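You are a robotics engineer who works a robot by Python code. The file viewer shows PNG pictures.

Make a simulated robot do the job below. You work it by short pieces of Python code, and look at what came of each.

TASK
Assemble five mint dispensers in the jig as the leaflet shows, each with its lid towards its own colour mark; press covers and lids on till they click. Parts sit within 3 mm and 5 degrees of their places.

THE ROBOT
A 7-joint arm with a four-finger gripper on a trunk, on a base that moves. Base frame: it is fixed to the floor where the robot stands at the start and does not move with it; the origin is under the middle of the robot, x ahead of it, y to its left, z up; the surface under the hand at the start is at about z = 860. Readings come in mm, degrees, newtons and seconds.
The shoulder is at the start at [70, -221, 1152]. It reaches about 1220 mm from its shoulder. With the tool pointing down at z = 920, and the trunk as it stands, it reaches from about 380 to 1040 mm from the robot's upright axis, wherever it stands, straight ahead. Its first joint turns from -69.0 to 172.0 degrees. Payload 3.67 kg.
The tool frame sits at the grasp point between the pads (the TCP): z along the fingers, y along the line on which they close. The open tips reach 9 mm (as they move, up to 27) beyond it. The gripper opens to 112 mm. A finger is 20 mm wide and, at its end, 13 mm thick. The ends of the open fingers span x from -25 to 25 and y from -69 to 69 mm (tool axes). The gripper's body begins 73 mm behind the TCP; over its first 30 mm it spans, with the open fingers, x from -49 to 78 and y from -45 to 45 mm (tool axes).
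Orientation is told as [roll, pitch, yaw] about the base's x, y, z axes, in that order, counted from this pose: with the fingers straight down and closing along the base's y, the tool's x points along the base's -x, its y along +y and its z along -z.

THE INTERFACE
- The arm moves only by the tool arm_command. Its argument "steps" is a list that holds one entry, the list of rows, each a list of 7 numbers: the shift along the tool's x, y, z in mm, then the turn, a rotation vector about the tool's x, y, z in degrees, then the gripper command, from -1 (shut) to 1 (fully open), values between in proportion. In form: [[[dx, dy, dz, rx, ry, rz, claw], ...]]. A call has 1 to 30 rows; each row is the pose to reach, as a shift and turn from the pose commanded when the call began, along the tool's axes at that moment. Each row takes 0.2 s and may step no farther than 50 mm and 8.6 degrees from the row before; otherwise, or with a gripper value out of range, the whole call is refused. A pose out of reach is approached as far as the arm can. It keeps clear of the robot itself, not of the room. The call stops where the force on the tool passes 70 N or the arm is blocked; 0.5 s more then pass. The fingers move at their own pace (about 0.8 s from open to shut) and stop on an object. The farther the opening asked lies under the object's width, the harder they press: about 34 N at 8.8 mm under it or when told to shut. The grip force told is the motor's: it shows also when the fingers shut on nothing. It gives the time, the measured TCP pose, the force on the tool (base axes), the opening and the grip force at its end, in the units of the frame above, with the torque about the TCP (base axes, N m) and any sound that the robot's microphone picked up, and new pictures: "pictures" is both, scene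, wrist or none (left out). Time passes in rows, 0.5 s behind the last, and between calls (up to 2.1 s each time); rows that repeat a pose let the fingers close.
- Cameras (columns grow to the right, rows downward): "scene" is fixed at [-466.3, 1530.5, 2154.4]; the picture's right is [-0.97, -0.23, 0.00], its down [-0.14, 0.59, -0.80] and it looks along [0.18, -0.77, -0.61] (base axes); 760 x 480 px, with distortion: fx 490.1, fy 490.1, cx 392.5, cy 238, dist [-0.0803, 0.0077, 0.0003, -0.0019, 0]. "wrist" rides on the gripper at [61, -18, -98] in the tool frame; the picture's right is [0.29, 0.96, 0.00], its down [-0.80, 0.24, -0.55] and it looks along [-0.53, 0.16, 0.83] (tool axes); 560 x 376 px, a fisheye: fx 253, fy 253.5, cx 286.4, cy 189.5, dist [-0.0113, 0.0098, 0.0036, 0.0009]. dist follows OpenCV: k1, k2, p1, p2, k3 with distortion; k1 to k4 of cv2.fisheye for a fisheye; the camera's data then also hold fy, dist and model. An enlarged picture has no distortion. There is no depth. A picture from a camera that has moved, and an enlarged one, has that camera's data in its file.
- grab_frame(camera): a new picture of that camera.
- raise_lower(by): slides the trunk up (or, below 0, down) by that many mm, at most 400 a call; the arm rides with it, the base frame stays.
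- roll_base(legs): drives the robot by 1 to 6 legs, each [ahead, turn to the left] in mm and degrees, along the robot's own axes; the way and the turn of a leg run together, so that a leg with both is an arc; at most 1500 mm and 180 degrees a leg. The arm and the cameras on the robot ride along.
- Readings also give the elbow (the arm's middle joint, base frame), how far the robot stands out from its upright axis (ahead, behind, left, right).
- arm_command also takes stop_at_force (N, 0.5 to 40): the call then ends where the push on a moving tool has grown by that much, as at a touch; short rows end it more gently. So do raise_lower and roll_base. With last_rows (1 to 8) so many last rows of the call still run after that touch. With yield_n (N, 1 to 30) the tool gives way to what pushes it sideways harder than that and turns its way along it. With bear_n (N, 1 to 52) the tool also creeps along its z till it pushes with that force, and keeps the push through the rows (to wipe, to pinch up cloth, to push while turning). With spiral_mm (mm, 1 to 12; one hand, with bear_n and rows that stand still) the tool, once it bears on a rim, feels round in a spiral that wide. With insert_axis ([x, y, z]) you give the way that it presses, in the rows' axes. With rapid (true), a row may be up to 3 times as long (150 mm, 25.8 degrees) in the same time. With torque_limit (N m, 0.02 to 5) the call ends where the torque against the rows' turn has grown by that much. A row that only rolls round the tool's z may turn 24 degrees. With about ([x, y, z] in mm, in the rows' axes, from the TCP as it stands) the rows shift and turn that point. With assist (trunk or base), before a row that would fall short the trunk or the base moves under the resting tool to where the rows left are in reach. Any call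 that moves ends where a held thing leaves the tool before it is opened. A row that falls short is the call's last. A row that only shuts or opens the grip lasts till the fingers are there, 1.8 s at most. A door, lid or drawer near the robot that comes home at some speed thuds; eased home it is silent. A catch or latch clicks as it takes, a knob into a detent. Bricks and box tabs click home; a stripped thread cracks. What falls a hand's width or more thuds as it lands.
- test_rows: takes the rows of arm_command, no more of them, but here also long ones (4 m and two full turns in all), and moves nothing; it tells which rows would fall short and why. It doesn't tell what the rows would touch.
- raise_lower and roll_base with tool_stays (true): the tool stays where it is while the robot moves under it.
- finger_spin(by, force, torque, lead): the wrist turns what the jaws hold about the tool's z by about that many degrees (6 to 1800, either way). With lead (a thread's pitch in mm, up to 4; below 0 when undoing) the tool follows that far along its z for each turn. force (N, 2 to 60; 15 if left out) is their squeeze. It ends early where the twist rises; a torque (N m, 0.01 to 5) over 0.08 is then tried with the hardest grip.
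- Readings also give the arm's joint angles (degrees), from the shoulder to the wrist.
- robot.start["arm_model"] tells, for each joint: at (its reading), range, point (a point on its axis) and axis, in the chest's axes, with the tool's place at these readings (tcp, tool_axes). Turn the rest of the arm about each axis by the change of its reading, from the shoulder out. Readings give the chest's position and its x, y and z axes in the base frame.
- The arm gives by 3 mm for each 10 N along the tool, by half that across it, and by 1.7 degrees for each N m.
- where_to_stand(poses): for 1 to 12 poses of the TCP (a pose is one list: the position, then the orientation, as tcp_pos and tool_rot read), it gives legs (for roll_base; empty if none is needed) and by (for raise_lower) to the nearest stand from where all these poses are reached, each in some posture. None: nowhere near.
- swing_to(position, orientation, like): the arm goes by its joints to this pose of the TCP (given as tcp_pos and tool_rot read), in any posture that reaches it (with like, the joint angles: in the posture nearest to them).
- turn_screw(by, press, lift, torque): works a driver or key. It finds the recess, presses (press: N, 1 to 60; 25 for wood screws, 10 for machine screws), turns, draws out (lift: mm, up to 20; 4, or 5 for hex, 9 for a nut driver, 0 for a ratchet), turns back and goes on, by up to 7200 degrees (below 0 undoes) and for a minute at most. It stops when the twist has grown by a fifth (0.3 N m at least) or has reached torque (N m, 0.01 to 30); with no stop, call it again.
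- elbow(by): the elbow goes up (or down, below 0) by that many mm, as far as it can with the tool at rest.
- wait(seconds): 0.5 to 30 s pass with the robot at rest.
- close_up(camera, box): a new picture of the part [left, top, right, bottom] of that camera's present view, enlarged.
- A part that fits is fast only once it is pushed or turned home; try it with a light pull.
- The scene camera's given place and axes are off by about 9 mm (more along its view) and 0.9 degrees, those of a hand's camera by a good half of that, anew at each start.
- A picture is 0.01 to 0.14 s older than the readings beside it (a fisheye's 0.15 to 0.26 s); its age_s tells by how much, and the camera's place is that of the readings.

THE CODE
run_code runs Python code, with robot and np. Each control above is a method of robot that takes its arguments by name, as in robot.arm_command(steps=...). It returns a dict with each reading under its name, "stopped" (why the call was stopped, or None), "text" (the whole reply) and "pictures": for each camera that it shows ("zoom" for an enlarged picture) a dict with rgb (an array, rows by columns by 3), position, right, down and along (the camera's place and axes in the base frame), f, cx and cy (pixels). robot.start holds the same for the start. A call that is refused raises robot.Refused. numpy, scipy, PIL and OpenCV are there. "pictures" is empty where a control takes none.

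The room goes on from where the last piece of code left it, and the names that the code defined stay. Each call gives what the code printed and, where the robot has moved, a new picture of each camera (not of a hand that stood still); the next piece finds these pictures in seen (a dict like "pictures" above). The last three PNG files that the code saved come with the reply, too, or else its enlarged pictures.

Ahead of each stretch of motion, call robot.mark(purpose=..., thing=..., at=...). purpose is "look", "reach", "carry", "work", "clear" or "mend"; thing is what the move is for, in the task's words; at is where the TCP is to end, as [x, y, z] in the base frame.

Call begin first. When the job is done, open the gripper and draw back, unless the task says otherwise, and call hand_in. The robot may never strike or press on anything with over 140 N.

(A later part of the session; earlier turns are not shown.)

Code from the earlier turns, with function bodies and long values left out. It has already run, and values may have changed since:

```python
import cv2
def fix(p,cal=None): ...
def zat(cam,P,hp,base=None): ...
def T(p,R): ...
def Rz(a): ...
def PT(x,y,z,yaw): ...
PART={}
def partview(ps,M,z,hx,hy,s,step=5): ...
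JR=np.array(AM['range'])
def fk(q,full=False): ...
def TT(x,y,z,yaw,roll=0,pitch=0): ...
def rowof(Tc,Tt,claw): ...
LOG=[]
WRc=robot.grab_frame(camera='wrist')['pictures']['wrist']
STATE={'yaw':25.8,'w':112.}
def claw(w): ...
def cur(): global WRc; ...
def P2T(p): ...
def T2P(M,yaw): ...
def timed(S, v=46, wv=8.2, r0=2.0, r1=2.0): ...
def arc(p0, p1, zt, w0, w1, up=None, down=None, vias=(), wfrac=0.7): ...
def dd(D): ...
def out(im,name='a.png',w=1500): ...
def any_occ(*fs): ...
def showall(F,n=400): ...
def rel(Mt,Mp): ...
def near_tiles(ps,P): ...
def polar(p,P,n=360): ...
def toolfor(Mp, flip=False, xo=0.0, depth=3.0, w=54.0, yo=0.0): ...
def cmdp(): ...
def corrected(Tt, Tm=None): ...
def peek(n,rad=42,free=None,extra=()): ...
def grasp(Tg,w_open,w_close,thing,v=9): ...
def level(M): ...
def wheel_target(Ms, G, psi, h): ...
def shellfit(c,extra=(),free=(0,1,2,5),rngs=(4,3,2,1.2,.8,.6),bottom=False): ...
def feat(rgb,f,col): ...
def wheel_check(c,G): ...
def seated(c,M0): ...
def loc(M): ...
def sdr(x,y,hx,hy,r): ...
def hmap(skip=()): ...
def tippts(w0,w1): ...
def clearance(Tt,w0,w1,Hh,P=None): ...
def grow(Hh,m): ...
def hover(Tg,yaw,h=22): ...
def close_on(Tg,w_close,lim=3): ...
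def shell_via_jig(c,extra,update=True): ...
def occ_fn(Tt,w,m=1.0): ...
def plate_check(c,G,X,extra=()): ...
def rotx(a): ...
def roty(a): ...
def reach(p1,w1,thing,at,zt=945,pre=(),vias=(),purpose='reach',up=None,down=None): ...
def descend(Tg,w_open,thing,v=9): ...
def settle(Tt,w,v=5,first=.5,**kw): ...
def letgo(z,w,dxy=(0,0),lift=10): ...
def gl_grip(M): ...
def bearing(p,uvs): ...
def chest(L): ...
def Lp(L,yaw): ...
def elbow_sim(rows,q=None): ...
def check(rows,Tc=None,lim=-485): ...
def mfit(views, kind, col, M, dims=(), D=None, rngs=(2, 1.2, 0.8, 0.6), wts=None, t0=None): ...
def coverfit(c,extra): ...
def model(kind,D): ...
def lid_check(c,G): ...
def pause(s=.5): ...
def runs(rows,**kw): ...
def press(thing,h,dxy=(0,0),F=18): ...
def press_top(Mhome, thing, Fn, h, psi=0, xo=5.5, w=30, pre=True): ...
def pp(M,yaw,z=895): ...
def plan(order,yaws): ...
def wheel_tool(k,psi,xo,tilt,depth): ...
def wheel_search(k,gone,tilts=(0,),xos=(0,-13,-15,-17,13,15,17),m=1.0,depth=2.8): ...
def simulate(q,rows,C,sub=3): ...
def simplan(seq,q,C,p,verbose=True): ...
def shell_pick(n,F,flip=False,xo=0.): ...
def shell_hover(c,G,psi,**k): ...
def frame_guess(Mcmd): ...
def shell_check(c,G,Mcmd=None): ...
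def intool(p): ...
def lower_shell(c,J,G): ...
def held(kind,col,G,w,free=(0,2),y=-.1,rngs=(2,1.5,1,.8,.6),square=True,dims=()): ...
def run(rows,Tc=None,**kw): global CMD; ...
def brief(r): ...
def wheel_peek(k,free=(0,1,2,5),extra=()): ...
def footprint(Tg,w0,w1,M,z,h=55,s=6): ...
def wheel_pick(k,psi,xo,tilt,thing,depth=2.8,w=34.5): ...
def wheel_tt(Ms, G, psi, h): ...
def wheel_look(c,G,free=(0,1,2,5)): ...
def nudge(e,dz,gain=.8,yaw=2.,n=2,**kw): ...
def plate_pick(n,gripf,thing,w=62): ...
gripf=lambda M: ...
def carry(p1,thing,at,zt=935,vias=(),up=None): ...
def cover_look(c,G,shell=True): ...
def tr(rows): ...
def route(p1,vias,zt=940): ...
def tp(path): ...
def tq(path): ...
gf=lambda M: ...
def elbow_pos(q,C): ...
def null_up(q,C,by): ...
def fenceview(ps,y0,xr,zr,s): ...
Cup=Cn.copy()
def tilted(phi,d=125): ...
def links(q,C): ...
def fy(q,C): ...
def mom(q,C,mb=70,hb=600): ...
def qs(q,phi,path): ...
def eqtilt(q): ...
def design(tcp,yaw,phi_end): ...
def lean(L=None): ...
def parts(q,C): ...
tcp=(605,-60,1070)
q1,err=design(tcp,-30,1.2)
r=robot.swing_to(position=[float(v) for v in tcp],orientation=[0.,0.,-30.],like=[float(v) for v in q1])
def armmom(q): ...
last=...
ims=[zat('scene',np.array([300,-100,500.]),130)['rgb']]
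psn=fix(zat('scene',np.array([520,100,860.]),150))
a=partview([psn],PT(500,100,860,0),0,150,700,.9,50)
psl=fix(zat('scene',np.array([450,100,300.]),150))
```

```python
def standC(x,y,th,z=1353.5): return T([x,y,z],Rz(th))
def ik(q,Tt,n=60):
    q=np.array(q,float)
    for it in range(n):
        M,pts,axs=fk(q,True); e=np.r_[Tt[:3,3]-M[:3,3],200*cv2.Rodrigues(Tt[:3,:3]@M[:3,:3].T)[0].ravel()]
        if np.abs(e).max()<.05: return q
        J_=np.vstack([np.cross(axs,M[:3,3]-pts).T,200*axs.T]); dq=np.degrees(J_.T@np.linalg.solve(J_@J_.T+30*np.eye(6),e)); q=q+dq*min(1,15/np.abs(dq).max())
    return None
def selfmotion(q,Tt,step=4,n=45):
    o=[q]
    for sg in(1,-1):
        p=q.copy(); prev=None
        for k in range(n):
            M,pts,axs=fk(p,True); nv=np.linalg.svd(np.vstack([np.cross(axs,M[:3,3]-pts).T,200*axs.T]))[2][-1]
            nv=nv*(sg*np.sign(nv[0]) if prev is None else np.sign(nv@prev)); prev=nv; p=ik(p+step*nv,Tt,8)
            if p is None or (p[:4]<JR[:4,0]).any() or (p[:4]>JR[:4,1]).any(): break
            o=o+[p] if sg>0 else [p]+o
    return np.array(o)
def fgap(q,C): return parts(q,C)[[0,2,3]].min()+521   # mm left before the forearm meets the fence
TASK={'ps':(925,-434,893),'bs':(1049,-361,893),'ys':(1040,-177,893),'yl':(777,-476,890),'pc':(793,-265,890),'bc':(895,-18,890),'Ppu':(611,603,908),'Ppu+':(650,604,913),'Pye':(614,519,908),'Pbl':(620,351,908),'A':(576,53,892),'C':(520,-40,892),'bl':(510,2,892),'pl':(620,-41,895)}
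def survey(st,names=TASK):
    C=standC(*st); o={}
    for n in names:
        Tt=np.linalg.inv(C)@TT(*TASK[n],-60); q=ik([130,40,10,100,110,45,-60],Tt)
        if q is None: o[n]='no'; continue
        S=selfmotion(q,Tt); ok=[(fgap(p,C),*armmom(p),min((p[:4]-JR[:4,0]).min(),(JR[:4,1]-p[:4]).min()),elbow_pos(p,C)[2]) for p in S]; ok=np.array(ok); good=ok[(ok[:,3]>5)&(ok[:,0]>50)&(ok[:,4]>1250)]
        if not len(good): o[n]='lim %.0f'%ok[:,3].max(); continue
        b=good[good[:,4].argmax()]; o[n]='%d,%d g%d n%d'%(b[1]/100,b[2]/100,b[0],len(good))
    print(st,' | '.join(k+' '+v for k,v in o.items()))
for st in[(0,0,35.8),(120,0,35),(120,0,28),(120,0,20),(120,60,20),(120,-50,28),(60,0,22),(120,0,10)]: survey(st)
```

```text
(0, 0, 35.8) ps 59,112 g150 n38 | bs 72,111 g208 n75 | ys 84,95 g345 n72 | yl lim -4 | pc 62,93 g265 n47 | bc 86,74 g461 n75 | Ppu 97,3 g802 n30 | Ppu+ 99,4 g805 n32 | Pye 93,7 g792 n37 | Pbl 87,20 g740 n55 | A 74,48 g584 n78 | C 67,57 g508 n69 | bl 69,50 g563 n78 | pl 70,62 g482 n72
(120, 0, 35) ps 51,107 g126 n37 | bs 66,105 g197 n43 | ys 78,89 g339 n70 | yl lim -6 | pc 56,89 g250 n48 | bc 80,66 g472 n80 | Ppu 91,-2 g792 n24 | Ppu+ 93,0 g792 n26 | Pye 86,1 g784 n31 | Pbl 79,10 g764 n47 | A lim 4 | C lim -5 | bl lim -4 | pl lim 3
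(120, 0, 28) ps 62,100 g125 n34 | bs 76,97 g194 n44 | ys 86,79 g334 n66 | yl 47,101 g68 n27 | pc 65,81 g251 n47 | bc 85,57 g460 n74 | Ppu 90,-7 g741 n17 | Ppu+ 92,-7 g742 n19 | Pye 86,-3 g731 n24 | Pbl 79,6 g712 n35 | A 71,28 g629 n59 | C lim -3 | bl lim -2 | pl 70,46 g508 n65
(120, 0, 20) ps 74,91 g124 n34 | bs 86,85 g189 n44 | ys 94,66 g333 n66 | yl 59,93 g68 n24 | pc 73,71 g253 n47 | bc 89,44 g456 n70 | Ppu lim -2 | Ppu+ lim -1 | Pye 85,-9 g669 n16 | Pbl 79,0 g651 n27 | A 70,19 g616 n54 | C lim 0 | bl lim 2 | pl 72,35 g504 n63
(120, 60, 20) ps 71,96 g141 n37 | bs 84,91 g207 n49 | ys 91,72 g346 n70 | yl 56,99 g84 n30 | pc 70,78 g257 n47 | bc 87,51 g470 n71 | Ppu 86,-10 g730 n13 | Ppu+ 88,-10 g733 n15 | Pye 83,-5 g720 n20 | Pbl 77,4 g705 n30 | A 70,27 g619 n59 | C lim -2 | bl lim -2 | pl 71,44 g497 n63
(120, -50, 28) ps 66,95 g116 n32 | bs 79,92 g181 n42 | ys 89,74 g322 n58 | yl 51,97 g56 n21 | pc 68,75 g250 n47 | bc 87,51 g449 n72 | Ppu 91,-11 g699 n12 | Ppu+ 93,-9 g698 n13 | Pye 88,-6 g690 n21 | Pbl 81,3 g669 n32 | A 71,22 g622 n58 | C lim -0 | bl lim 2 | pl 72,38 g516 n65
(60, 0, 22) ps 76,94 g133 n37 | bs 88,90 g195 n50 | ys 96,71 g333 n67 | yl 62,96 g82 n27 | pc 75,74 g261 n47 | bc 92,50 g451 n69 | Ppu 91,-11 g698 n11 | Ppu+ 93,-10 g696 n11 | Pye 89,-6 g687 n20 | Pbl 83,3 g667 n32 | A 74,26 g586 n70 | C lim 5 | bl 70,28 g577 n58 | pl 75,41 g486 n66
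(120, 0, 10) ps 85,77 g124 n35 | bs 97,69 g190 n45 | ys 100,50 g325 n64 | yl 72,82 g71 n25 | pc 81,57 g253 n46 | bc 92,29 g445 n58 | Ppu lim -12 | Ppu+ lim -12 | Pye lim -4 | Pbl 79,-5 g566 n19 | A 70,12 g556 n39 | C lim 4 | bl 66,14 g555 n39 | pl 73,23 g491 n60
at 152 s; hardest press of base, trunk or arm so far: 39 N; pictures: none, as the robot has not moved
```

```python
for st in[(135,0,23),(135,0,26),(135,-30,27),(40,0,28),(30,-20,30)]: survey(st)
def hull(m): return m[0]-(9771-.51*(m[1]-4047))
def report(S,C,name=''):
    m=np.array([armmom(q) for q in S[:,:7]]); g=min(fgap(q,C) for q in S[:,:7]); mar=np.minimum(S[:,:7]-JR[:,0],JR[:,1]-S[:,:7]).min(0)
    print(name.ljust(5),len(S),'gap %.0f'%g,'max ahead %.0f right %.0f over hull %.0f'%(m[:,0].max(),m[:,1].max(),max(hull(x) for x in m)),'end q',S[-1,:7].round(),'least margin j%d %.0f'%(mar.argmin()+1,mar.min())); return g,m
CF=standC(135,0,26)
Tc_=T([0,0,-1353.5],np.eye(3))@TT(520,-360,965,-55)
q_=ik(LOG[-1]['joint angles'],Tc_); S=selfmotion(q_,Tc_); 
for q in S[::4]: print(q.round(),elbow_pos(q,standC(0,0,0)).round(),'gap at heading 0: %.0f'%fgap(q,standC(60,0,0)))
```

```text
(135, 0, 23) ps 68,94 g122 n34 | bs 82,89 g190 n43 | ys 90,70 g336 n62 | yl 54,96 g64 n24 | pc 69,74 g251 n47 | bc 87,49 g456 n71 | Ppu 87,-12 g705 n11 | Ppu+ 89,-11 g703 n12 | Pye 85,-7 g694 n19 | Pbl 78,2 g675 n29 | A 69,21 g628 n53 | C lim -2 | bl lim -1 | pl 71,38 g512 n61
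(135, 0, 26) ps 64,97 g125 n34 | bs 78,94 g190 n43 | ys 87,75 g336 n62 | yl 49,99 g64 n25 | pc 66,78 g250 n47 | bc 85,53 g463 n73 | Ppu 88,-10 g728 n14 | Ppu+ 90,-8 g724 n16 | Pye 85,-5 g716 n21 | Pbl 78,4 g697 n32 | A 70,25 g632 n55 | C lim -3 | bl lim -2 | pl 70,42 g511 n62
(135, -30, 27) ps 65,96 g117 n33 | bs 78,92 g182 n42 | ys 88,73 g331 n58 | yl 50,97 g56 n21 | pc 67,76 g249 n47 | bc 86,51 g457 n73 | Ppu 90,-11 g707 n12 | Ppu+ 92,-10 g709 n14 | Pye 87,-6 g696 n20 | Pbl 79,2 g680 n31 | A 70,22 g630 n55 | C lim -2 | bl lim -0 | pl 71,39 g518 n62
(40, 0, 28) ps 68,102 g137 n37 | bs 82,99 g202 n53 | ys 91,81 g339 n69 | yl 54,103 g85 n30 | pc 70,83 g260 n47 | bc 90,60 g457 n71 | Ppu 94,-5 g743 n19 | Ppu+ 96,-4 g742 n20 | Pye 90,-1 g735 n27 | Pbl 84,8 g717 n42 | A 75,35 g588 n72 | C lim 4 | bl 70,37 g575 n65 | pl 74,50 g485 n67
(30, -20, 30) ps 67,103 g133 n36 | bs 81,100 g200 n52 | ys 91,83 g337 n69 | yl 53,103 g83 n29 | pc 70,83 g259 n46 | bc 90,62 g448 n71 | Ppu 96,-4 g742 n20 | Ppu+ 98,-3 g741 n21 | Pye 92,0 g733 n28 | Pbl 85,9 g713 n43 | A 75,35 g585 n73 | C 70,44 g521 n65 | bl 71,37 g572 n67 | pl 74,50 g485 n68
[ 22.  68. 145. 129.  67.  94. -77.] [ 177. -697. 1169.] gap at heading 0: -163
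[ 31.  72. 134. 129.  69.  89. -75.] [ 188. -708. 1207.] gap at heading 0: -174
[ 41.  74. 122. 129.  71.  85. -73.] [ 197. -713. 1237.] gap at heading 0: -180
[ 51.  76. 110. 129.  72.  82. -72.] [ 205. -716. 1262.] gap at heading 0: -183
[ 62.  76.  99. 129.  73.  80. -71.] [ 213. -718. 1283.] gap at heading 0: -185
[ 72.  76.  87. 129.  74.  77. -71.] [ 220. -718. 1304.] gap at heading 0: -185
[ 83.  76.  75. 129.  75.  74. -70.] [ 228. -717. 1325.] gap at heading 0: -185
[ 93.  75.  64. 129.  76.  72. -69.] [ 237. -715. 1347.] gap at heading 0: -183
[104.  73.  52. 129.  77.  68. -68.] [ 248. -711. 1373.] gap at heading 0: -179
[113.  70.  40. 129.  78.  64. -67.] [ 263. -703. 1406.] gap at heading 0: -172
[122.  66.  29. 129.  80.  58. -66.] [ 283. -688. 1447.] gap at heading 0: -158
[128.  59.  19. 129.  82.  50. -64.] [ 310. -661. 1498.] gap at heading 0: -131
[132.  50.  11. 129.  85.  41. -63.] [ 343. -618. 1552.] gap at heading 0: -90
[134.  41.   4. 129.  88.  30. -62.] [ 379. -560. 1601.] gap at heading 0: -34
[134.  31.  -2. 129.  92.  20. -61.] [ 414. -492. 1637.] gap at heading 0: 31
[134.  22.  -6. 129.  99.  11. -65.] [ 442. -423. 1657.] gap at heading 0: 94
[133.  18.  -9. 129. 109.   6. -73.] [ 456. -385. 1663.] gap at heading 0: 129
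[133.  16. -10. 129. 121.   4. -84.] [ 461. -369. 1664.] gap at heading 0: 144
[132.  15. -10. 129. 132.   3. -95.] [ 464. -361. 1665.] gap at heading 0: 152
[ 132.   14.  -11.  129.  144.    2. -106.] [ 466. -355. 1665.] gap at heading 0: 156
[ 132.   14.  -11.  129.  155.    2. -118.] [ 467. -351. 1665.] gap at heading 0: 160
[ 132.   13.  -11.  129.  167.    2. -129.] [ 468. -348. 1665.] gap at heading 0: 163
[ 132.   13.  -11.  129.  178.    2. -140.] [ 469. -345. 1665.] gap at heading 0: 165
at 152 s; hardest press of base, trunk or arm so far: 39 N; pictures: none, as the robot has not moved
```

```python
psl=fix(zat('scene',np.array([150,50,150.]),90))
ims=[]
for z in(30,130,200):
    a=partview([psl],PT(100,0,z,0),0,450,400,.6,100)
    for rr in(300,): cv2.circle(a,(int(400*.6),int((450+100)*.6)),int(rr*.6),(255,0,255),1,cv2.LINE_AA)
    ims.append(a)
out(ims,w=1440)
```

```text
at 152 s; hardest press of base, trunk or arm so far: 39 N; pictures: a.png
```

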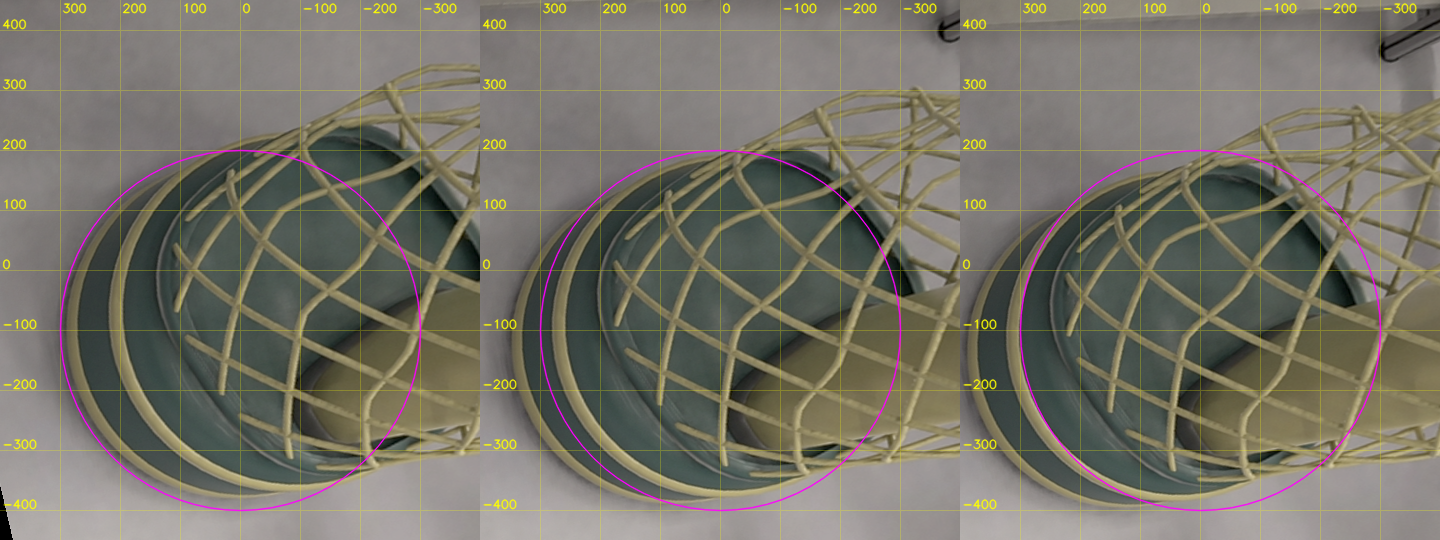

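```python
CF=standC(128,72,21.8); CB=standC(.6,2.5,35.8)
Tc_=T([0,0,-1353.5],np.eye(3))@TT(590,-440,975,-50)
q_=ik(LOG[-1]['joint angles'],Tc_); S=selfmotion(q_,Tc_,n=70)
pX=T2P(CF@Tc_,-30); print(pX.round(1),T2P(CB@Tc_,-15).round(1))
Tg=toolfor(PART['ps'],True,0,5.3); ph,p=hover(Tg,-13,22)
for q in S[::2]:
    if not 105<q[4]<160 or q[0]<100: continue
    print(q.round(),'gap before/after ride',round(fgap(q,CB)),round(fgap(q,CF)))
    rows=list(timed(arc(pX,ph,950,63,63),r0=2,r1=4))+[np.r_[p,63]]; s1=simulate(q,[np.r_[pX,0]]+rows,CF,sub=2); report(s1,CF,'  ps')
    p2=np.array([611,603,917,0,0,-178.]); rows=list(timed(arc(p,p2,940,63,63),wv=8.45,v=48,r0=2.2,r1=2.2)); s2=simulate(s1[-1,:7],[np.r_[p,0]]+rows,CF,sub=2); report(s2,CF,'  Ppu')
```

```text
[ 839.2 -117.4  975.     0.     0.   -28.2] [736.5  -9.2 975.    0.    0.  -14.2]
[135.  41.   0. 117. 108.  30. -93.] gap before/after ride 281 203
  ps  13 gap -11 max ahead 6765 right 11022 over hull -949 end q [ 136.   70.   -4.   89.  112.   43. -148.] least margin j1 22
  Ppu 27 gap -10 max ahead 8321 right 11022 over hull -914 end q [110. -23.  38.  80. 134.  41.  93.] least margin j2 0
[135.  38.  -2. 117. 113.  26. -95.] gap before/after ride 309 231
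  ps  13 gap -3 max ahead 6882 right 10983 over hull -890 end q [ 136.   69.   -5.   89.  115.   42. -149.] least margin j7 23
  Ppu 27 gap -2 max ahead 8321 right 10983 over hull -871 end q [110. -23.  38.  80. 134.  41.  93.] least margin j2 0
[135.  35.  -4. 117. 118.  23. -99.] gap before/after ride 335 256
  ps  13 gap 5 max ahead 6984 right 10942 over hull -832 end q [ 135.   67.   -6.   89.  117.   40. -150.] least margin j7 22
  Ppu 27 gap 6 max ahead 8321 right 10942 over hull -832 end q [110. -23.  38.  80. 134.  41.  93.] least margin j2 0
[ 135.   32.   -6.  117.  124.   21. -103.] gap before/after ride 357 279
  ps  13 gap 14 max ahead 7072 right 10898 over hull -774 end q [ 135.   66.   -8.   89.  120.   39. -152.] least margin j7 20
  Ppu 27 gap 14 max ahead 8321 right 10898 over hull -774 end q [110. -23.  38.  80. 134.  41.  93.] least margin j2 0
[ 135.   29.   -7.  117.  129.   19. -108.] gap before/after ride 377 298
  ps  13 gap 23 max ahead 7145 right 10849 over hull -714 end q [ 134.   64.   -9.   89.  123.   37. -153.] least margin j7 19
  Ppu 27 gap 24 max ahead 8321 right 10849 over hull -714 end q [110. -23.  38.  80. 134.  41.  93.] least margin j2 0
[ 134.   27.   -9.  117.  135.   17. -112.] gap before/after ride 394 315
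  ps  13 gap 33 max ahead 7207 right 10794 over hull -651 end q [ 134.   62.  -10.   89.  126.   36. -155.] least margin j7 17
  Ppu 27 gap 34 max ahead 8321 right 10794 over hull -651 end q [110. -23.  38.  80. 134.  41.  93.] least margin j2 0
[ 134.   26.  -10.  117.  141.   16. -117.] gap before/after ride 409 330
  ps  13 gap 44 max ahead 7259 right 10734 over hull -585 end q [ 133.   60.  -12.   89.  130.   34. -157.] least margin j7 15
  Ppu 27 gap 44 max ahead 8321 right 10734 over hull -585 end q [110. -23.  38.  80. 134.  41.  93.] least margin j2 0
[ 134.   24.  -11.  117.  147.   15. -123.] gap before/after ride 422 343
  ps  13 gap 56 max ahead 7305 right 10669 over hull -518 end q [ 132.   58.  -13.   89.  134.   32. -160.] least margin j7 12
  Ppu 27 gap 56 max ahead 8321 right 10669 over hull -518 end q [110. -23.  38.  80. 134.  41.  93.] least margin j2 0
[ 133.   23.  -12.  117.  152.   14. -128.] gap before/after ride 433 355
  ps  13 gap 68 max ahead 7346 right 10599 over hull -451 end q [ 131.   56.  -15.   89.  138.   31. -163.] least margin j7 9
  Ppu 27 gap 68 max ahead 8321 right 10599 over hull -451 end q [110. -23.  38.  80. 134.  41.  93.] least margin j2 0
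[ 133.   21.  -12.  117.  158.   13. -133.] gap before/after ride 444 366
  ps  13 gap 79 max ahead 7382 right 10526 over hull -385 end q [ 130.   55.  -16.   89.  143.   30. -166.] least margin j5 6
  Ppu 27 gap 79 max ahead 8321 right 10526 over hull -385 end q [110. -23.  38.  80. 134.  41.  93.] least margin j2 0
at 152 s; hardest press of base, trunk or arm so far: 39 N; pictures: none, as the robot has not moved
```

```python
def flipq(q):
    q=np.array(q,float); q[4]-=180*np.sign(q[4]); q[5]*=-1; q[6]-=180*np.sign(q[6]); return q
for q in S[::3]:
    q=q.copy(); q[4]=(q[4]+180)%360-180; q[6]=(q[6]+180)%360-180
    if q[5]>0: q=flipq(q)
    if q[0]<90 or q[4]<-35: continue
    print(q.round(),'elbow',elbow_pos(q,standC(0,0,0)).round())
    rows=list(timed(arc(pX,ph,950,63,63),r0=2,r1=4))+[np.r_[p,63]]; s1=simulate(q,[np.r_[pX,0]]+rows,CF,sub=2); report(s1,CF,'  ps')
    p2=np.array([611,603,917,0,0,182.]); rows=list(timed(arc(p,p2,940,63,63),wv=8.45,v=48,r0=2.2,r1=2.2)); s2=simulate(s1[-1,:7],[np.r_[p,0]]+rows,CF,sub=2); report(s2,CF,'  Ppu')
```

```text
[133.  23. -11. 117. -31. -14.  55.] elbow [ 439. -434. 1654.]
  ps  13 gap 62 max ahead 7326 right 10634 over hull -484 end q [132.  57. -14.  89. -44. -32.  19.] least margin j4 27
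  Ppu 28 gap 62 max ahead 8653 right 10634 over hull -484 end q [101. -14.  51.  80. -68. -52. -78.] least margin j2 9
[133.  21. -12. 117. -22. -13.  47.] elbow [ 446. -419. 1655.]
  ps  13 gap 79 max ahead 7382 right 10527 over hull -385 end q [130.  55. -16.  89. -37. -30.  14.] least margin j4 27
  Ppu 28 gap 79 max ahead 8624 right 10527 over hull -385 end q [102. -15.  49.  80. -66. -51. -78.] least margin j2 8
[133.  20. -14. 117. -13. -13.  39.] elbow [ 452. -405. 1656.]
  ps  13 gap 93 max ahead 7432 right 10414 over hull -290 end q [129.  52. -18.  89. -29. -28.   9.] least margin j4 27
  Ppu 28 gap 93 max ahead 8587 right 10414 over hull -290 end q [103. -16.  48.  80. -63. -49. -79.] least margin j2 7
[132.  18. -15. 117.  -4. -13.  31.] elbow [ 458. -392. 1657.]
  ps  13 gap 107 max ahead 7478 right 10299 over hull -200 end q [128.  49. -20.  89. -21. -27.   3.] least margin j4 27
  Ppu 28 gap 107 max ahead 8537 right 10299 over hull -200 end q [105. -18.  45.  80. -60. -47. -81.] least margin j2 5
[132.  17. -16. 117.   4. -13.  23.] elbow [ 463. -379. 1657.]
  ps  13 gap 122 max ahead 7522 right 10183 over hull -116 end q [126.  47. -22.  89. -13. -26.  -4.] least margin j4 27
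  Ppu 28 gap 122 max ahead 8471 right 10183 over hull -116 end q [106. -19.  43.  80. -56. -45. -83.] least margin j2 4
[131.  15. -17. 117.  13. -13.  15.] elbow [ 469. -366. 1656.]
  ps  13 gap 136 max ahead 7566 right 10065 over hull -38 end q [125.  44. -24.  89.  -4. -25. -10.] least margin j4 27
  Ppu 28 gap 136 max ahead 8389 right 10065 over hull -38 end q [108. -21.  40.  80. -51. -43. -85.] least margin j2 2
[131.  13. -18. 117.  22. -13.   7.] elbow [ 474. -352. 1655.]
  ps  13 gap 150 max ahead 7611 right 9943 over hull 38 end q [123.  42. -26.  89.   5. -25. -17.] least margin j4 27
  Ppu 28 gap 150 max ahead 8321 right 9943 over hull 38 end q [110. -23.  38.  80. -46. -41. -87.] least margin j2 0
[130.  11. -19. 117.  31. -14.  -1.] elbow [ 480. -336. 1654.]
  ps  13 gap 166 max ahead 7660 right 9814 over hull 110 end q [121.  39. -28.  89.  14. -26. -24.] least margin j4 27
  Ppu 28 gap 166 max ahead 8321 right 9814 over hull 110 end q [110. -23.  38.  80. -46. -41. -87.] least margin j2 0
[129.   9. -20. 117.  39. -16.  -8.] elbow [ 487. -318. 1651.]
  ps  13 gap 182 max ahead 7714 right 9675 over hull 182 end q [120.  37. -30.  89.  23. -27. -31.] least margin j4 27
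  Ppu 28 gap 182 max ahead 8321 right 9675 over hull 182 end q [110. -23.  38.  80. -46. -41. -87.] least margin j2 0
[128.   7. -22. 117.  48. -18. -16.] elbow [ 495. -296. 1646.]
  ps  13 gap 199 max ahead 7777 right 9523 over hull 253 end q [118.  34. -32.  89.  32. -28. -37.] least margin j4 27
  Ppu 28 gap 199 max ahead 8321 right 9523 over hull 253 end q [110. -23.  38.  80. -46. -41. -87.] least margin j2 0
[127.   4. -24. 117.  56. -21. -23.] elbow [ 504. -269. 1638.]
  ps  13 gap 218 max ahead 7851 right 9352 over hull 323 end q [115.  31. -35.  89.  41. -31. -43.] least margin j2 27
  Ppu 28 gap 218 max ahead 8321 right 9352 over hull 323 end q [110. -23.  38.  80. -46. -41. -87.] least margin j2 0
[125.  -0. -27. 117.  64. -25. -28.] elbow [ 514. -235. 1625.]
  ps  13 gap 239 max ahead 7934 right 9160 over hull 390 end q [113.  28. -38.  89.  50. -34. -49.] least margin j2 23
  Ppu 28 gap 239 max ahead 8321 right 9160 over hull 390 end q [110. -23.  38.  80. -46. -41. -87.] least margin j2 0
[122.  -5. -31. 117.  72. -30. -33.] elbow [ 525. -195. 1606.]
  ps  13 gap 263 max ahead 8024 right 8947 over hull 448 end q [109.  24. -41.  89.  59. -38. -54.] least margin j2 18
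  Ppu 28 gap 263 max ahead 8321 right 8947 over hull 448 end q [110. -23.  38.  80. -46. -41. -87.] least margin j2 0
[119. -10. -36. 117.  78. -36. -36.] elbow [ 535. -152. 1578.]
  ps  13 gap 287 max ahead 8130 right 8720 over hull 492 end q [106.  21. -45.  89.  67. -42. -58.] least margin j2 13
  Ppu 28 gap 287 max ahead 8321 right 8720 over hull 492 end q [110. -23.  38.  80. -46. -41. -87.] least margin j2 0
[115. -15. -41. 117.  83. -43. -38.] elbow [ 542. -110. 1544.]
  ps  13 gap 310 max ahead 8235 right 8491 over hull 514 end q [102.  17. -50.  89.  74. -48. -60.] least margin j2 8
  Ppu 28 gap 310 max ahead 8321 right 8491 over hull 514 end q [110. -23.  38.  80. -46. -41. -87.] least margin j2 0
[110. -20. -47. 117.  87. -50. -39.] elbow [ 546.  -72. 1504.]
  ps  13 gap 332 max ahead 8323 right 8275 over hull 511 end q [ 97.  14. -55.  89.  80. -53. -62.] least margin j2 3
  Ppu 28 gap 332 max ahead 8321 right 8275 over hull 511 end q [110. -23.  38.  80. -46. -41. -87.] least margin j2 0
at 152 s; hardest press of base, trunk or arm so far: 39 N; pictures: none, as the robot has not moved
```

```python
qn=np.array(LOG[-1]['joint angles']); q1=ik([125,0,-27,117,64,-25,-28],Tc_); pB=T2P(CB@Tc_,-15); print(q1.round(1),pB.round(1))
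for u in np.linspace(0,1,9):
    q=qn+(q1-qn)*u; print(round(u,2),T2P(CB@fk(q,True)[0],-20).round(),'gap',round(fgap(q,CB)),armmom(q).round(),elbow_pos(q,CB).round())
CF=standC(126,75,23.8); pX=T2P(CF@Tc_,-30); q=q1; p_=pX
def leg(q,p0,p1,C,name,zt=945):
    rows=list(timed(arc(p0,p1,zt,63,63),wv=8.45,v=48,r0=2.2,r1=3)); s_=simulate(q,[np.r_[p0,0]]+rows,C,sub=2); report(s_,C,name); return s_[-1,:7],p1
for n,t in[('ps',(925,-434,893,-13)),('Ppu',(611,603,908,182)),('A',(578,35,892,98)),('Ppu',(632,621,913,98)),('pc',(793,-265,891,74)),('Ppu',(597,603,913,2)),('pl',(620,-41,895,74)),('Ppu',(640,603,913,182)),('bs',(1049,-361,893,-11)),('Pbl',(635,351,908,182))]:
    q,p_=leg(q,p_,np.array([*t[:3],0,0,t[3]],float),CF,n)
```

```text
[125.1  -0.1 -27.1 117.   64.  -24.6 -28.2] [736.5  -9.2 975.    0.    0.  -14.2]
0.0 [ 605.  -53. 1071.    0.    0.  -30.] gap 41 [4290. 8799.] [ 547. -482. 1504.]
0.12 [ 635.  -60. 1047.    1.   -3.  -33.] gap 89 [4695. 8644.] [ 561. -433. 1562.]
0.25 [ 664.  -67. 1027.    3.   -6.  -34.] gap 150 [5148. 8410.] [ 575. -372. 1610.]
0.38 [ 691.  -72. 1012.    4.   -8.  -33.] gap 221 [5636. 8093.] [ 586. -301. 1645.]
0.5 [ 714.  -72. 1000.    5.   -9.  -31.] gap 299 [6142. 7691.] [ 594. -222. 1668.]
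0.62 [731. -66. 992.   5.  -9. -28.] gap 383 [6647. 7200.] [ 596. -138. 1676.]
0.75 [742. -54. 985.   4.  -7. -24.] gap 468 [7130. 6622.] [ 591.  -53. 1671.]
0.88 [744. -34. 980.   3.  -4. -19.] gap 535 [7566. 5958.] [ 578.   31. 1654.]
1.0 [737.  -9. 975.  -0.   0. -14.] gap 602 [7930. 5214.] [ 556.  111. 1626.]
ps    12 gap 239 max ahead 7930 right 9466 over hull 268 end q [113.  30. -39.  89.  50. -34. -50.] least margin j2 23
Ppu   28 gap 239 max ahead 8378 right 9466 over hull 268 end q [111. -23.  34.  81. -42. -38. -89.] least margin j2 0
A     17 gap 649 max ahead 8378 right 3069 over hull -3311 end q [118. -10.  -4. 141. -21.  24. -48.] least margin j2 0
Ppu   18 gap 649 max ahead 8563 right 3073 over hull -3311 end q [109. -23.  34.  76. -40. -41.  -9.] least margin j2 0
pc    24 gap 184 max ahead 8563 right 8897 over hull -1289 end q [133.  43. -21. 116. -68. -11. -29.] least margin j2 0
Ppu   24 gap 187 max ahead 8286 right 8899 over hull -1289 end q [111. -23.  36.  82. -44. -38.  93.] least margin j2 0
pl    19 gap 683 max ahead 8286 right 2860 over hull -3361 end q [111. -22. -25. 139. -54.  40.   7.] least margin j2 0
Ppu   19 gap 629 max ahead 8937 right 2860 over hull -2798 end q [101. -11.  49.  79. -66. -51. -80.] least margin j2 0
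bs    28 gap 142 max ahead 8938 right 10397 over hull 689 end q [117.  52.  -0.  73. -34. -39.  13.] least margin j2 12
Pbl   28 gap 142 max ahead 8215 right 10397 over hull 689 end q [114.   1.  34. 113. -81. -32. -64.] least margin j4 24
at 152 s; hardest press of base, trunk or arm so far: 39 N; pictures: none, as the robot has not moved
```

```python
robot.mark(purpose='mend',thing='elbow away from the fence',at=[float(v) for v in pB[:3]])
r=robot.swing_to(position=[float(v) for v in pB[:3]],orientation=[0.,0.,float(pB[5])],like=[float(v) for v in q1]); brief(r); lean()
CMD=TT(*pB[:3],pB[5]); STATE['yaw']=pB[5]; assert r['elbow'][1]>0 and not r['stopped']
b0=np.array(r['robot x, y, heading']); m0=np.r_[r['tcp_pos'],r['tool_rot']]
robot.mark(purpose='reach',thing='purple shell',at=[float(v) for v in pX[:3]])
r=robot.roll_base(legs=[[145,-12]]); brief(r); lean(); print(r['robot x, y, heading'],r['chest position'],r['stands out'])
b1=np.array(r['robot x, y, heading']); Tm,pm=cur(); print(pm.round(2))
print('predicted',T2P(standC(*b1)@np.linalg.inv(standC(*b0))@CMD,-26).round(2))
out([cv2.resize(WRc['rgb'],(140,94))],w=140)
```

```text
t 157.9 [736.5, -9.8, 975.8] [0.0, -0.2, -14.3] F [0.9, 0.0, 0.3] Tq [-0.05, 0.02, -0.01] w 62.5 g 0.0 el 103.8  ['hardest press of base, trunk or arm so far: 39 N', 'stops so far: 1']
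lean right 0.03 ahead 0.01 q [125.5, 0.2, -26.4, 117.0, 63.2, -23.7, -27.3]
t 159.9 [843.0, -86.2, 975.4] [-0.1, 0.0, -25.9] F [0.1, -0.5, 0.9] Tq [-0.02, -0.05, 0.05] w 62.5 g 0.1 el 66.7  ['hardest press of base, trunk or arm so far: 39 N', 'stops so far: 1']
lean right -0.02 ahead -0.03 q [125.1, -0.4, -26.9, 116.8, 63.4, -24.6, -27.2]
[127.2, 66.3, 24.1] [124.2, 72.0, 1353.2] [648.0, 280.0, 300.0, 499.0]
[843.8  -87.81 975.87  -0.02  -0.17 -26.01]
predicted [845.44 -94.43 975.     0.     0.   -25.9 ]
at 160 s; hardest press of base, trunk or arm so far: 39 N; pictures: scene, wrist, a.png
```

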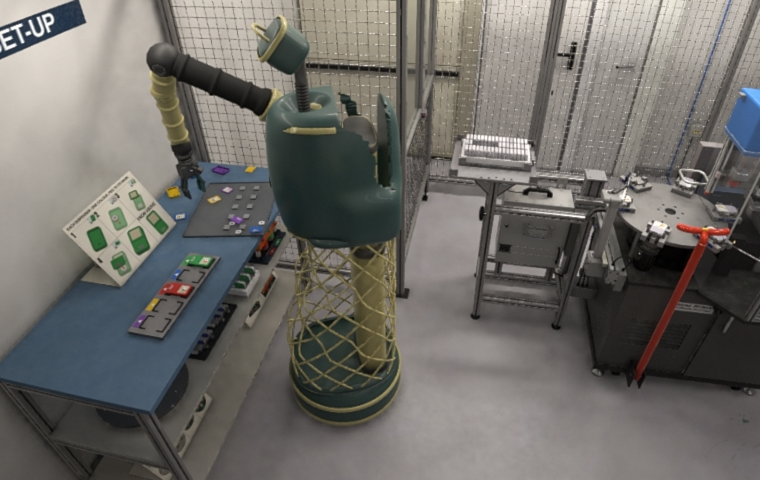

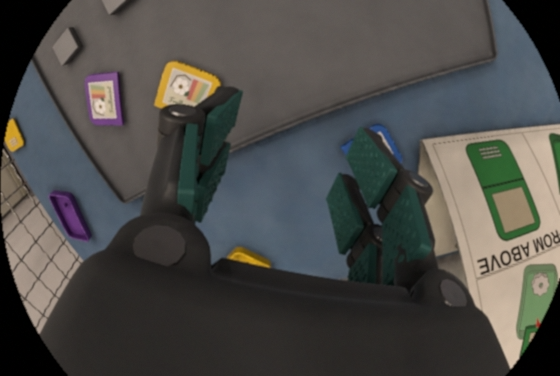

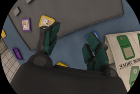

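```python
CMD=TT(843.4,-87.0,975,-25.9); STATE['yaw']=-25.9; STATE['w']=63
def check(rows,Tc=None,lim=None,amax=9900,rmax=9900):
    t=robot.test_rows(steps=[[rowof(CMD,P2T(p),claw(p[6])) for p in rows]])['text']
    if 'every row' not in t: raise RuntimeError(t)
    g,m=report(elbow_sim(rows),chest(LOG[-1]),'check')
    if g<70 or m[:,0].max()>amax or m[:,1].max()>rmax or max(hull(x) for x in m)>1500: raise RuntimeError('fence or tipping margin')
def tq(path): return robot.test_rows(steps=[[rowof(CMD,P2T(np.array([p[0],p[1],p[2],0,0,p[3]],float)),0) for p in path]])['text'][:420]
print(tq([[925,-434,945,-13],[925,-434,893,-13],[925,-434,940,-13],[820,-90,945,52],[715,260,945,117],[611,603,940,182],[611,603,908,182]]))
print(tq([[925,-434,945,-13],[925,-434,893,-13],[925,-434,940,-13],[820,-90,945,-68],[715,260,945,-123],[611,603,940,-178],[611,603,908,-178]]))
print(tq([[880,-260,945,70],[925,-434,945,167],[925,-434,893,167],[925,-434,940,167],[820,-90,945,112],[715,260,945,57],[611,603,940,2],[611,603,908,2]]))
```

```text
would fall short: row 6, 7 (row 6: the arm would meet the robot's body; short by 105.0 mm and 87.0 degrees; another posture of the arm reaches the last pose; with assist the robot looks for a place from which the rows are in reach)
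would fall short: row 6, 7 (row 6: the arm would meet the robot's body; short by 290.0 mm and 44.0 degrees; another posture of the arm reaches the last pose; with assist the robot looks for a place from which the rows are in reach)
every row is in reach
at 160 s; hardest press of base, trunk or arm so far: 39 N; pictures: scene, wrist
```

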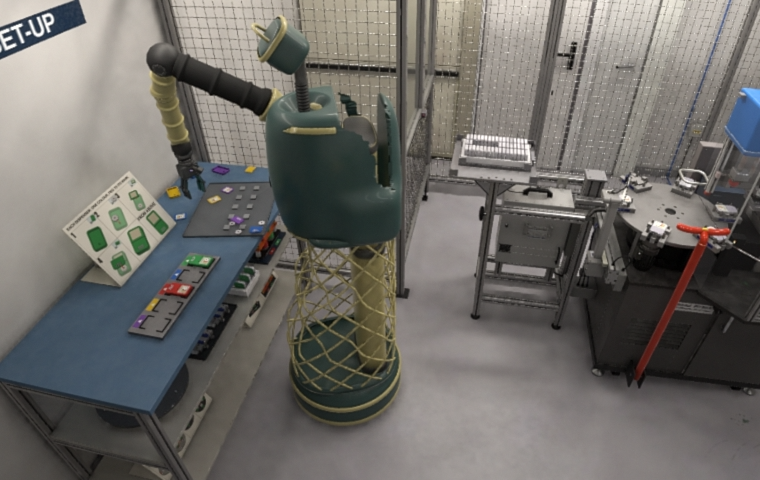

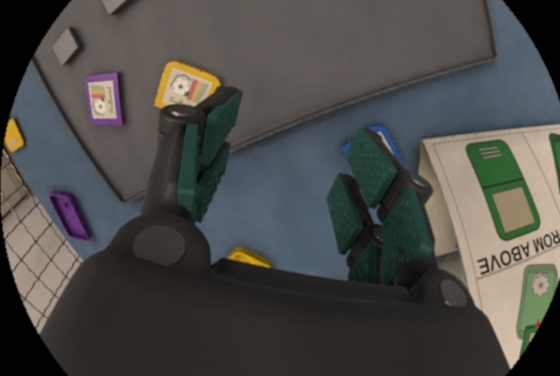

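```python
CF=chest(LOG[-1]); Tg=toolfor(PART['ps'],True,0,5.3); ph,p=hover(Tg,-13,22)
rows=list(timed(arc(cmdp(),ph,960,63,63),r0=2,r1=4))+[np.r_[p,63]]; s1=elbow_sim(rows); report(s1,CF,'ps'); qps=s1[-1,:7]
def cpath(p0,p1,xb,zb,ya,yb,ys=(-150,250),w=49):
    vias=[np.r_[xb[0],ys[0],zb,0,0,p0[5]+(p1[5]-p0[5])*ya,w],np.r_[xb[1],ys[1],zb,0,0,p0[5]+(p1[5]-p0[5])*yb,w]]
    return list(timed(arc(p0,p1,935,w,w,vias=vias),wv=8.45,v=48,r0=2.2,r1=2.2))
p2=np.array([611,603,917,0,0,182.])
for xb in[(840,720),(720,640),(650,600)]:
  for zb in(945,1020):
    for ya,yb in[(.28,.66),(.1,.5),(.05,.25),(.5,.85)]:
        rows=cpath(p,p2,xb,zb,ya,yb); s2=simulate(qps,[np.r_[p,0]]+rows,CF,sub=2); print(xb,zb,ya,yb,'min q2 %.0f'%s2[:,1].min(),end=' '); report(s2,CF)
```

```text
ps    14 gap 238 max ahead 7949 right 9463 over hull 275 end q [113.  31. -39.  89.  49. -33. -49.] least margin j2 23
(840, 720) 945 0.28 0.66 min q2 -23       27 gap 238 max ahead 8380 right 9463 over hull 275 end q [111. -23.  34.  81. -41. -38. -90.] least margin j2 0
(840, 720) 945 0.1 0.5 min q2 -23       31 gap 238 max ahead 8380 right 9463 over hull 275 end q [111. -23.  34.  81. -41. -38. -90.] least margin j2 0
(840, 720) 945 0.05 0.25 min q2 -23       35 gap 238 max ahead 8380 right 9463 over hull 275 end q [111. -23.  34.  81. -41. -38. -90.] least margin j2 0
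(840, 720) 945 0.5 0.85 min q2 -23       32 gap 238 max ahead 8380 right 9463 over hull 275 end q [111. -23.  34.  81. -41. -38. -90.] least margin j2 0
(840, 720) 1020 0.28 0.66 min q2 -23       27 gap 238 max ahead 8380 right 9463 over hull 275 end q [111. -23.  34.  81. -41. -38. -90.] least margin j2 0
(840, 720) 1020 0.1 0.5 min q2 -23       31 gap 238 max ahead 8380 right 9463 over hull 275 end q [111. -23.  34.  81. -41. -38. -90.] least margin j2 0
(840, 720) 1020 0.05 0.25 min q2 -23       35 gap 238 max ahead 8380 right 9463 over hull 275 end q [111. -23.  34.  81. -41. -38. -90.] least margin j2 0
(840, 720) 1020 0.5 0.85 min q2 -23       32 gap 238 max ahead 8380 right 9463 over hull 275 end q [111. -23.  34.  81. -41. -38. -90.] least margin j2 0
(720, 640) 945 0.28 0.66 min q2 -23       28 gap 238 max ahead 8380 right 9463 over hull 275 end q [111. -23.  34.  81. -41. -38. -90.] least margin j2 0
(720, 640) 945 0.1 0.5 min q2 -23       32 gap 238 max ahead 8380 right 9463 over hull 275 end q [111. -23.  34.  81. -41. -38. -90.] least margin j2 0
(720, 640) 945 0.05 0.25 min q2 -23       36 gap 238 max ahead 8408 right 9463 over hull 275 end q [111. -22.  35.  81. -43. -39. -89.] least margin j2 0
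(720, 640) 945 0.5 0.85 min q2 -23       31 gap 238 max ahead 8380 right 9463 over hull 275 end q [111. -23.  34.  81. -41. -38. -90.] least margin j2 0
(720, 640) 1020 0.28 0.66 min q2 -23       28 gap 238 max ahead 8380 right 9463 over hull 275 end q [111. -23.  34.  81. -41. -38. -90.] least margin j2 0
(720, 640) 1020 0.1 0.5 min q2 -23       32 gap 238 max ahead 8380 right 9463 over hull 275 end q [111. -23.  34.  81. -41. -38. -90.] least margin j2 0
(720, 640) 1020 0.05 0.25 min q2 -23       36 gap 238 max ahead 8380 right 9463 over hull 275 end q [111. -23.  34.  81. -41. -38. -90.] least margin j2 0
(720, 640) 1020 0.5 0.85 min q2 -23       31 gap 238 max ahead 8380 right 9463 over hull 275 end q [111. -23.  34.  81. -41. -38. -90.] least margin j2 0
(650, 600) 945 0.28 0.66 min q2 -23       29 gap 238 max ahead 8380 right 9463 over hull 275 end q [111. -23.  34.  81. -41. -38. -90.] least margin j2 0
(650, 600) 945 0.1 0.5 min q2 -23       32 gap 238 max ahead 8380 right 9463 over hull 275 end q [111. -23.  34.  81. -41. -38. -90.] least margin j2 0
(650, 600) 945 0.05 0.25 min q2 -23       36 gap 238 max ahead 8487 right 9463 over hull 275 end q [109. -20.  38.  81. -48. -41. -86.] least margin j2 0
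(650, 600) 945 0.5 0.85 min q2 -23       31 gap 238 max ahead 8380 right 9463 over hull 275 end q [111. -23.  34.  81. -41. -38. -90.] least margin j2 0
(650, 600) 1020 0.28 0.66 min q2 -23       29 gap 238 max ahead 8380 right 9463 over hull 275 end q [111. -23.  34.  81. -41. -38. -90.] least margin j2 0
(650, 600) 1020 0.1 0.5 min q2 -23       33 gap 238 max ahead 8380 right 9463 over hull 275 end q [111. -23.  34.  81. -41. -38. -90.] least margin j2 0
(650, 600) 1020 0.05 0.25 min q2 -23       37 gap 238 max ahead 8393 right 9463 over hull 275 end q [111. -23.  35.  81. -42. -39. -90.] least margin j2 0
(650, 600) 1020 0.5 0.85 min q2 -23       31 gap 238 max ahead 8380 right 9463 over hull 275 end q [111. -23.  34.  81. -41. -38. -90.] least margin j2 0
at 160 s; hardest press of base, trunk or arm so far: 39 N; pictures: none, as the robot has not moved
```

```python
print('bs->blue',tq([[1049,-361,945,-11],[1049,-361,893,-11],[1049,-361,940,-11],[950,-200,945,35],[830,-40,945,80],[720,150,945,130],[660,270,945,165],[635,351,940,182],[635,351,908,182]]))
print('ys->yellow',tq([[1040,-177,945,-45],[1040,-177,893,-45],[1040,-177,940,-45],[900,-80,945,15],[780,60,945,70],[700,230,945,120],[650,400,945,160],[629,519,940,182],[629,519,908,182]]))
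for y in(400,450,500,550,603):
    print(y,tq([[925,-434,945,-13],[820,-90,945,52],[760,100,945,90],[715,260,945,117],[715-(y-260)*.3,y,940,117+(y-260)*.19]])[:120])
q=LOG[-1]['joint angles']; p_=cmdp()
for n,t in[('bs',(1049,-361,893,-11)),('Pbl',(635,351,908,182)),('ys',(1040,-177,893,-45)),('Pye',(629,519,908,182)),('ps',(925,-434,893,-13))]:
    q,p_=leg(q,p_,np.array([*t[:3],0,0,t[3]],float),CF,n)
```

```text
bs->blue would fall short: row 7, 8, 9 (row 7: the arm would meet the robot's body; short by 14.0 mm and 35.0 degrees; another posture of the arm reaches the last pose; with assist the robot looks for a place from which the rows are in reach)
ys->yellow would fall short: row 7, 8, 9 (row 7: the arm would meet the robot's body; short by 46.0 mm and 84.0 degrees; another posture of the arm reaches the last pose; with assist the robot looks for a place from which the rows are in reach)
400 every row is in reach
450 every row is in reach
500 would fall short: row 5 (row 5: the arm would meet the robot's body; short by 74.0 mm and 92.0 degrees; another posture 
550 would fall short: row 5 (row 5: the arm would meet the robot's body; short by 88.0 mm and 89.0 degrees; another posture 
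603 would fall short: row 5 (row 5: the arm would meet the robot's body; short by 102.0 mm and 84.0 degrees; another posture
bs    12 gap 314 max ahead 8531 right 8895 over hull 1232 end q [105.  23. -38.  73.  48. -44. -36.] least margin j2 23
Pbl   28 gap 314 max ahead 8531 right 8895 over hull 1232 end q [ 125.  -23.   16.  112.   -6.  -10. -125.] least margin j2 0
ys    32 gap 492 max ahead 9320 right 6569 over hull 836 end q [104.   5. -40.  82.  61. -44.   1.] least margin j2 0
Pye   32 gap 492 max ahead 9320 right 6569 over hull 836 end q [117. -23.  27.  92. -31. -27. -97.] least margin j2 0
ps    28 gap 182 max ahead 8159 right 9934 over hull 36 end q [121.  39. -32.  89.  23. -27. -31.] least margin j2 0
at 160 s; hardest press of base, trunk or arm so far: 39 N; pictures: scene, wrist
```

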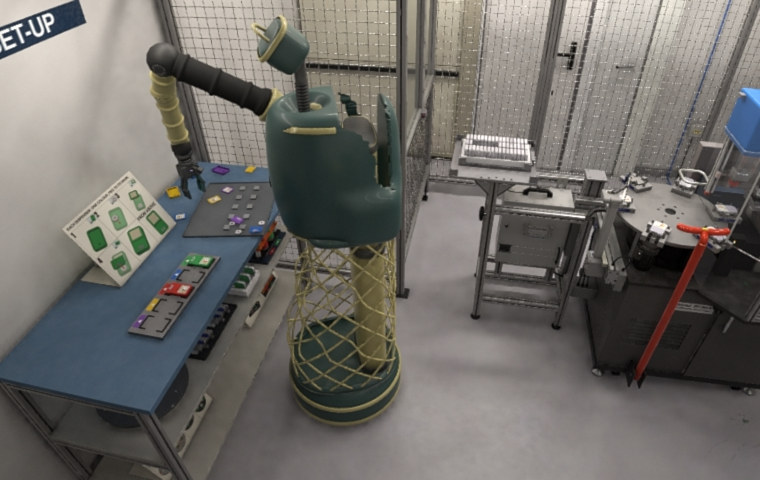

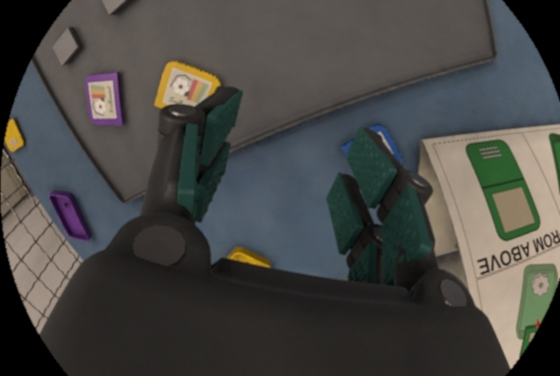

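```python
def mkrows(Ts,claws):
    R=[]; prev=np.zeros(3)
    for Tt,c in zip(Ts,claws):
        r_=list(rowof(CMD,Tt,c)); v=np.array(r_[3:6]); a=np.linalg.norm(v)
        if a>20:
            v=min((v/a*(a+360*k) for k in(-1,0,1)),key=lambda u:np.linalg.norm(u-prev))
        prev=v; r_[3:6]=[float(x) for x in v]; R.append(r_)
    return R
def tq(path): return robot.test_rows(steps=[mkrows([TT(*p) for p in path],[0]*len(path))])['text'][:300]
print('ps->purple',tq([[925,-434,945,-13],[925,-434,893,-13],[925,-434,940,-13],[820,-90,945,52],[715,260,945,117],[611,603,940,182],[611,603,908,182]]))
print('bs->blue',tq([[1049,-361,945,-11],[1049,-361,893,-11],[1049,-361,940,-11],[950,-200,945,35],[830,-40,945,80],[720,150,945,130],[660,270,945,165],[635,351,940,182],[635,351,908,182]]))
print('ys->yellow',tq([[1040,-177,945,-45],[1040,-177,893,-45],[1040,-177,940,-45],[900,-80,945,15],[780,60,945,70],[700,230,945,120],[650,400,945,160],[629,519,940,182],[629,519,908,182]]))
```

```text
ps->purple every row is in reach
bs->blue every row is in reach
ys->yellow every row is in reach
at 160 s; hardest press of base, trunk or arm so far: 39 N; pictures: scene, wrist
```

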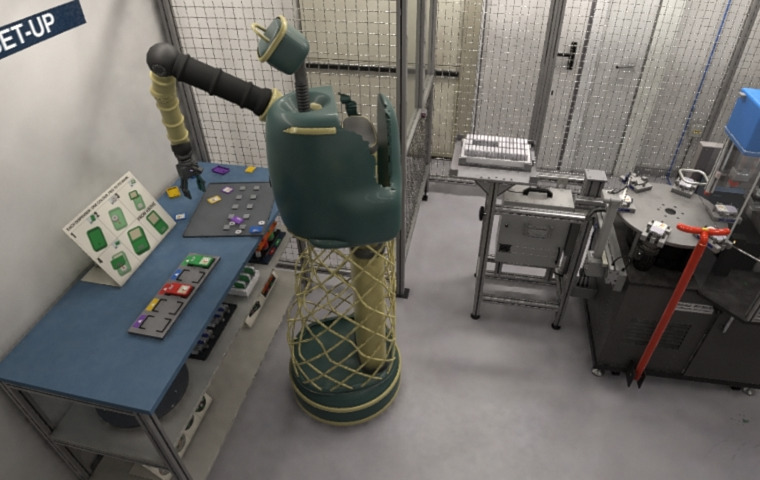

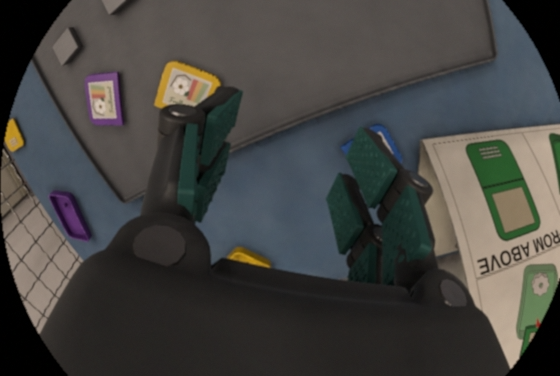

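```python
def RW(rows): return mkrows([P2T(p) for p in rows],[claw(p[6]) for p in rows])
def run(rows,Tc=None,**kw):
    global CMD
    R=RW(rows); c0=cmdp()
    r=robot.arm_command(steps=[R],**kw); brief(r); k=len(rows)-1
    if r['stopped']:
        import re; m=re.search(r'row (\d+)',r['stopped']); k=int(m.group(1))-1 if m else k
    STATE['yaw']=rows[k][5]; STATE['w']=rows[k][6]; CMD=P2T(rows[k]); Tm,pm=cur(); STATE['yaw']=rows[k][5]
    if r['stopped']:
        a=(rows[k-1] if k else c0)[:3]; d=rows[k][:3]-a; q=(pm[:3]+np.array(r['tcp_pos']))/2-[0,0,.3*max(0,r['force'][2])]
        if d@d>1e-6: CMD[:3,3]=a+d*min((q-a)@d/(d@d),1)
    z=np.array(r['chest axes'])[2]
    if np.hypot(z[0],z[1])>.004: print('LEANING'); lean(); raise RuntimeError('robot leans')
    return r
def brief(r):
    LOG.append({k:v for k,v in r.items() if k!='pictures'})
    ex=[l for l in r['text'].split('\n') if not any(l.startswith(k) for k in ('clock','tcp_pos','tool_rot','force:','ft_torque','grip_width','grasp_force','joint angles','elbow','trunk','robot x','stands out','chest','joints allow','stopped in','hardest press of base, trunk or arm so far: 39 N','stops so far'))]
    print('t',r['clock'],r['tcp_pos'],r['tool_rot'],'F',r['force'],'Tq',r['ft_torque'],'w',r['grip_width'],'g',r['grasp_force'],'el',r['elbow'][1],(r['stopped'] or '')[:60],ex)
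def tr(rows): return robot.test_rows(steps=[RW(rows)])['text'][:200]
def check(rows,Tc=None,lim=None,amax=9900,rmax=9900):
    t=robot.test_rows(steps=[RW(rows)])['text']
    if 'every row' not in t: raise RuntimeError(t)
    g,m=report(elbow_sim(rows),chest(LOG[-1]),'check')
    if g<70 or m[:,0].max()>amax or m[:,1].max()>rmax or max(hull(x) for x in m)>1500: raise RuntimeError('fence or tipping margin')
def reach(p1,w1,thing,at,zt=945,pre=(),vias=(),purpose='reach',up=None,down=None,r1=2.5):
    pre=list(pre); p0=pre[-1][:6] if pre else cmdp(); w0=pre[-1][6] if pre else STATE['w']
    rows=list(timed(arc(p0,p1,zt,w0,w1,vias=vias,up=up,down=down),r0=1.5 if pre else 2,r1=r1)); print('rows',len(rows)); assert len(rows)<=30
    if pre:
        robot.mark(purpose='clear',thing=STATE['thing'],at=[float(v) for v in p0[:3]]); run(pre)
    check(rows); robot.mark(purpose=purpose,thing=thing,at=[float(v) for v in at]); STATE['thing']=thing
    return runs(rows)
r=reach(ph,63,'purple shell',p[:3],zt=955,r1=4.5); lean(); print(armmom(r['joint angles']).round(),fgap(r['joint angles'],chest(r)))
F=peek('ps',55,free=(0,1,2,5)); rel(PART['ps'],F['M'])
out(showall(F,500),w=600)
```

```text
rows 12
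check 13 gap 242 max ahead 7949 right 9406 over hull 234 end q [115.  30. -40.  90.  49. -34. -49.] least margin j2 23
t 162.9 [925.1, -434.6, 915.6] [-0.2, 0.1, -13.8] F [-0.8, 0.2, -0.1] Tq [0.01, -0.01, 0.03] w 62.5 g 0.0 el -190.4  []
t 163.4 [925.1, -434.5, 915.6] [-0.2, 0.1, -13.8] F [-0.7, 0.0, -0.8] Tq [-0.04, 0.01, 0.0] w 62.5 g 0.2 el -190.0  ['mean force: [-0.16, -0.05, 0.04]']
   meas-cmd [ 0.5  -0.71  1.27 -0.16 -0.02 -0.38]
lean right 0.05 ahead 0.02 q [115.8, 29.5, -40.3, 90.3, 47.8, -34.2, -47.8]
[7260. 9394.] 239.97882389927685
ps pos [ 926.17 -434.51  872.12] yaw 166.54 tilt 0.0 (n [0. 0. 1.]) n 169 med 0.05 inl 0.93
part in target frame [-0.86  0.56  0.42] rot [ 0.    0.   -0.08]
at 163 s; hardest press of base, trunk or arm so far: 39 N; pictures: scene, wrist, a.png
```

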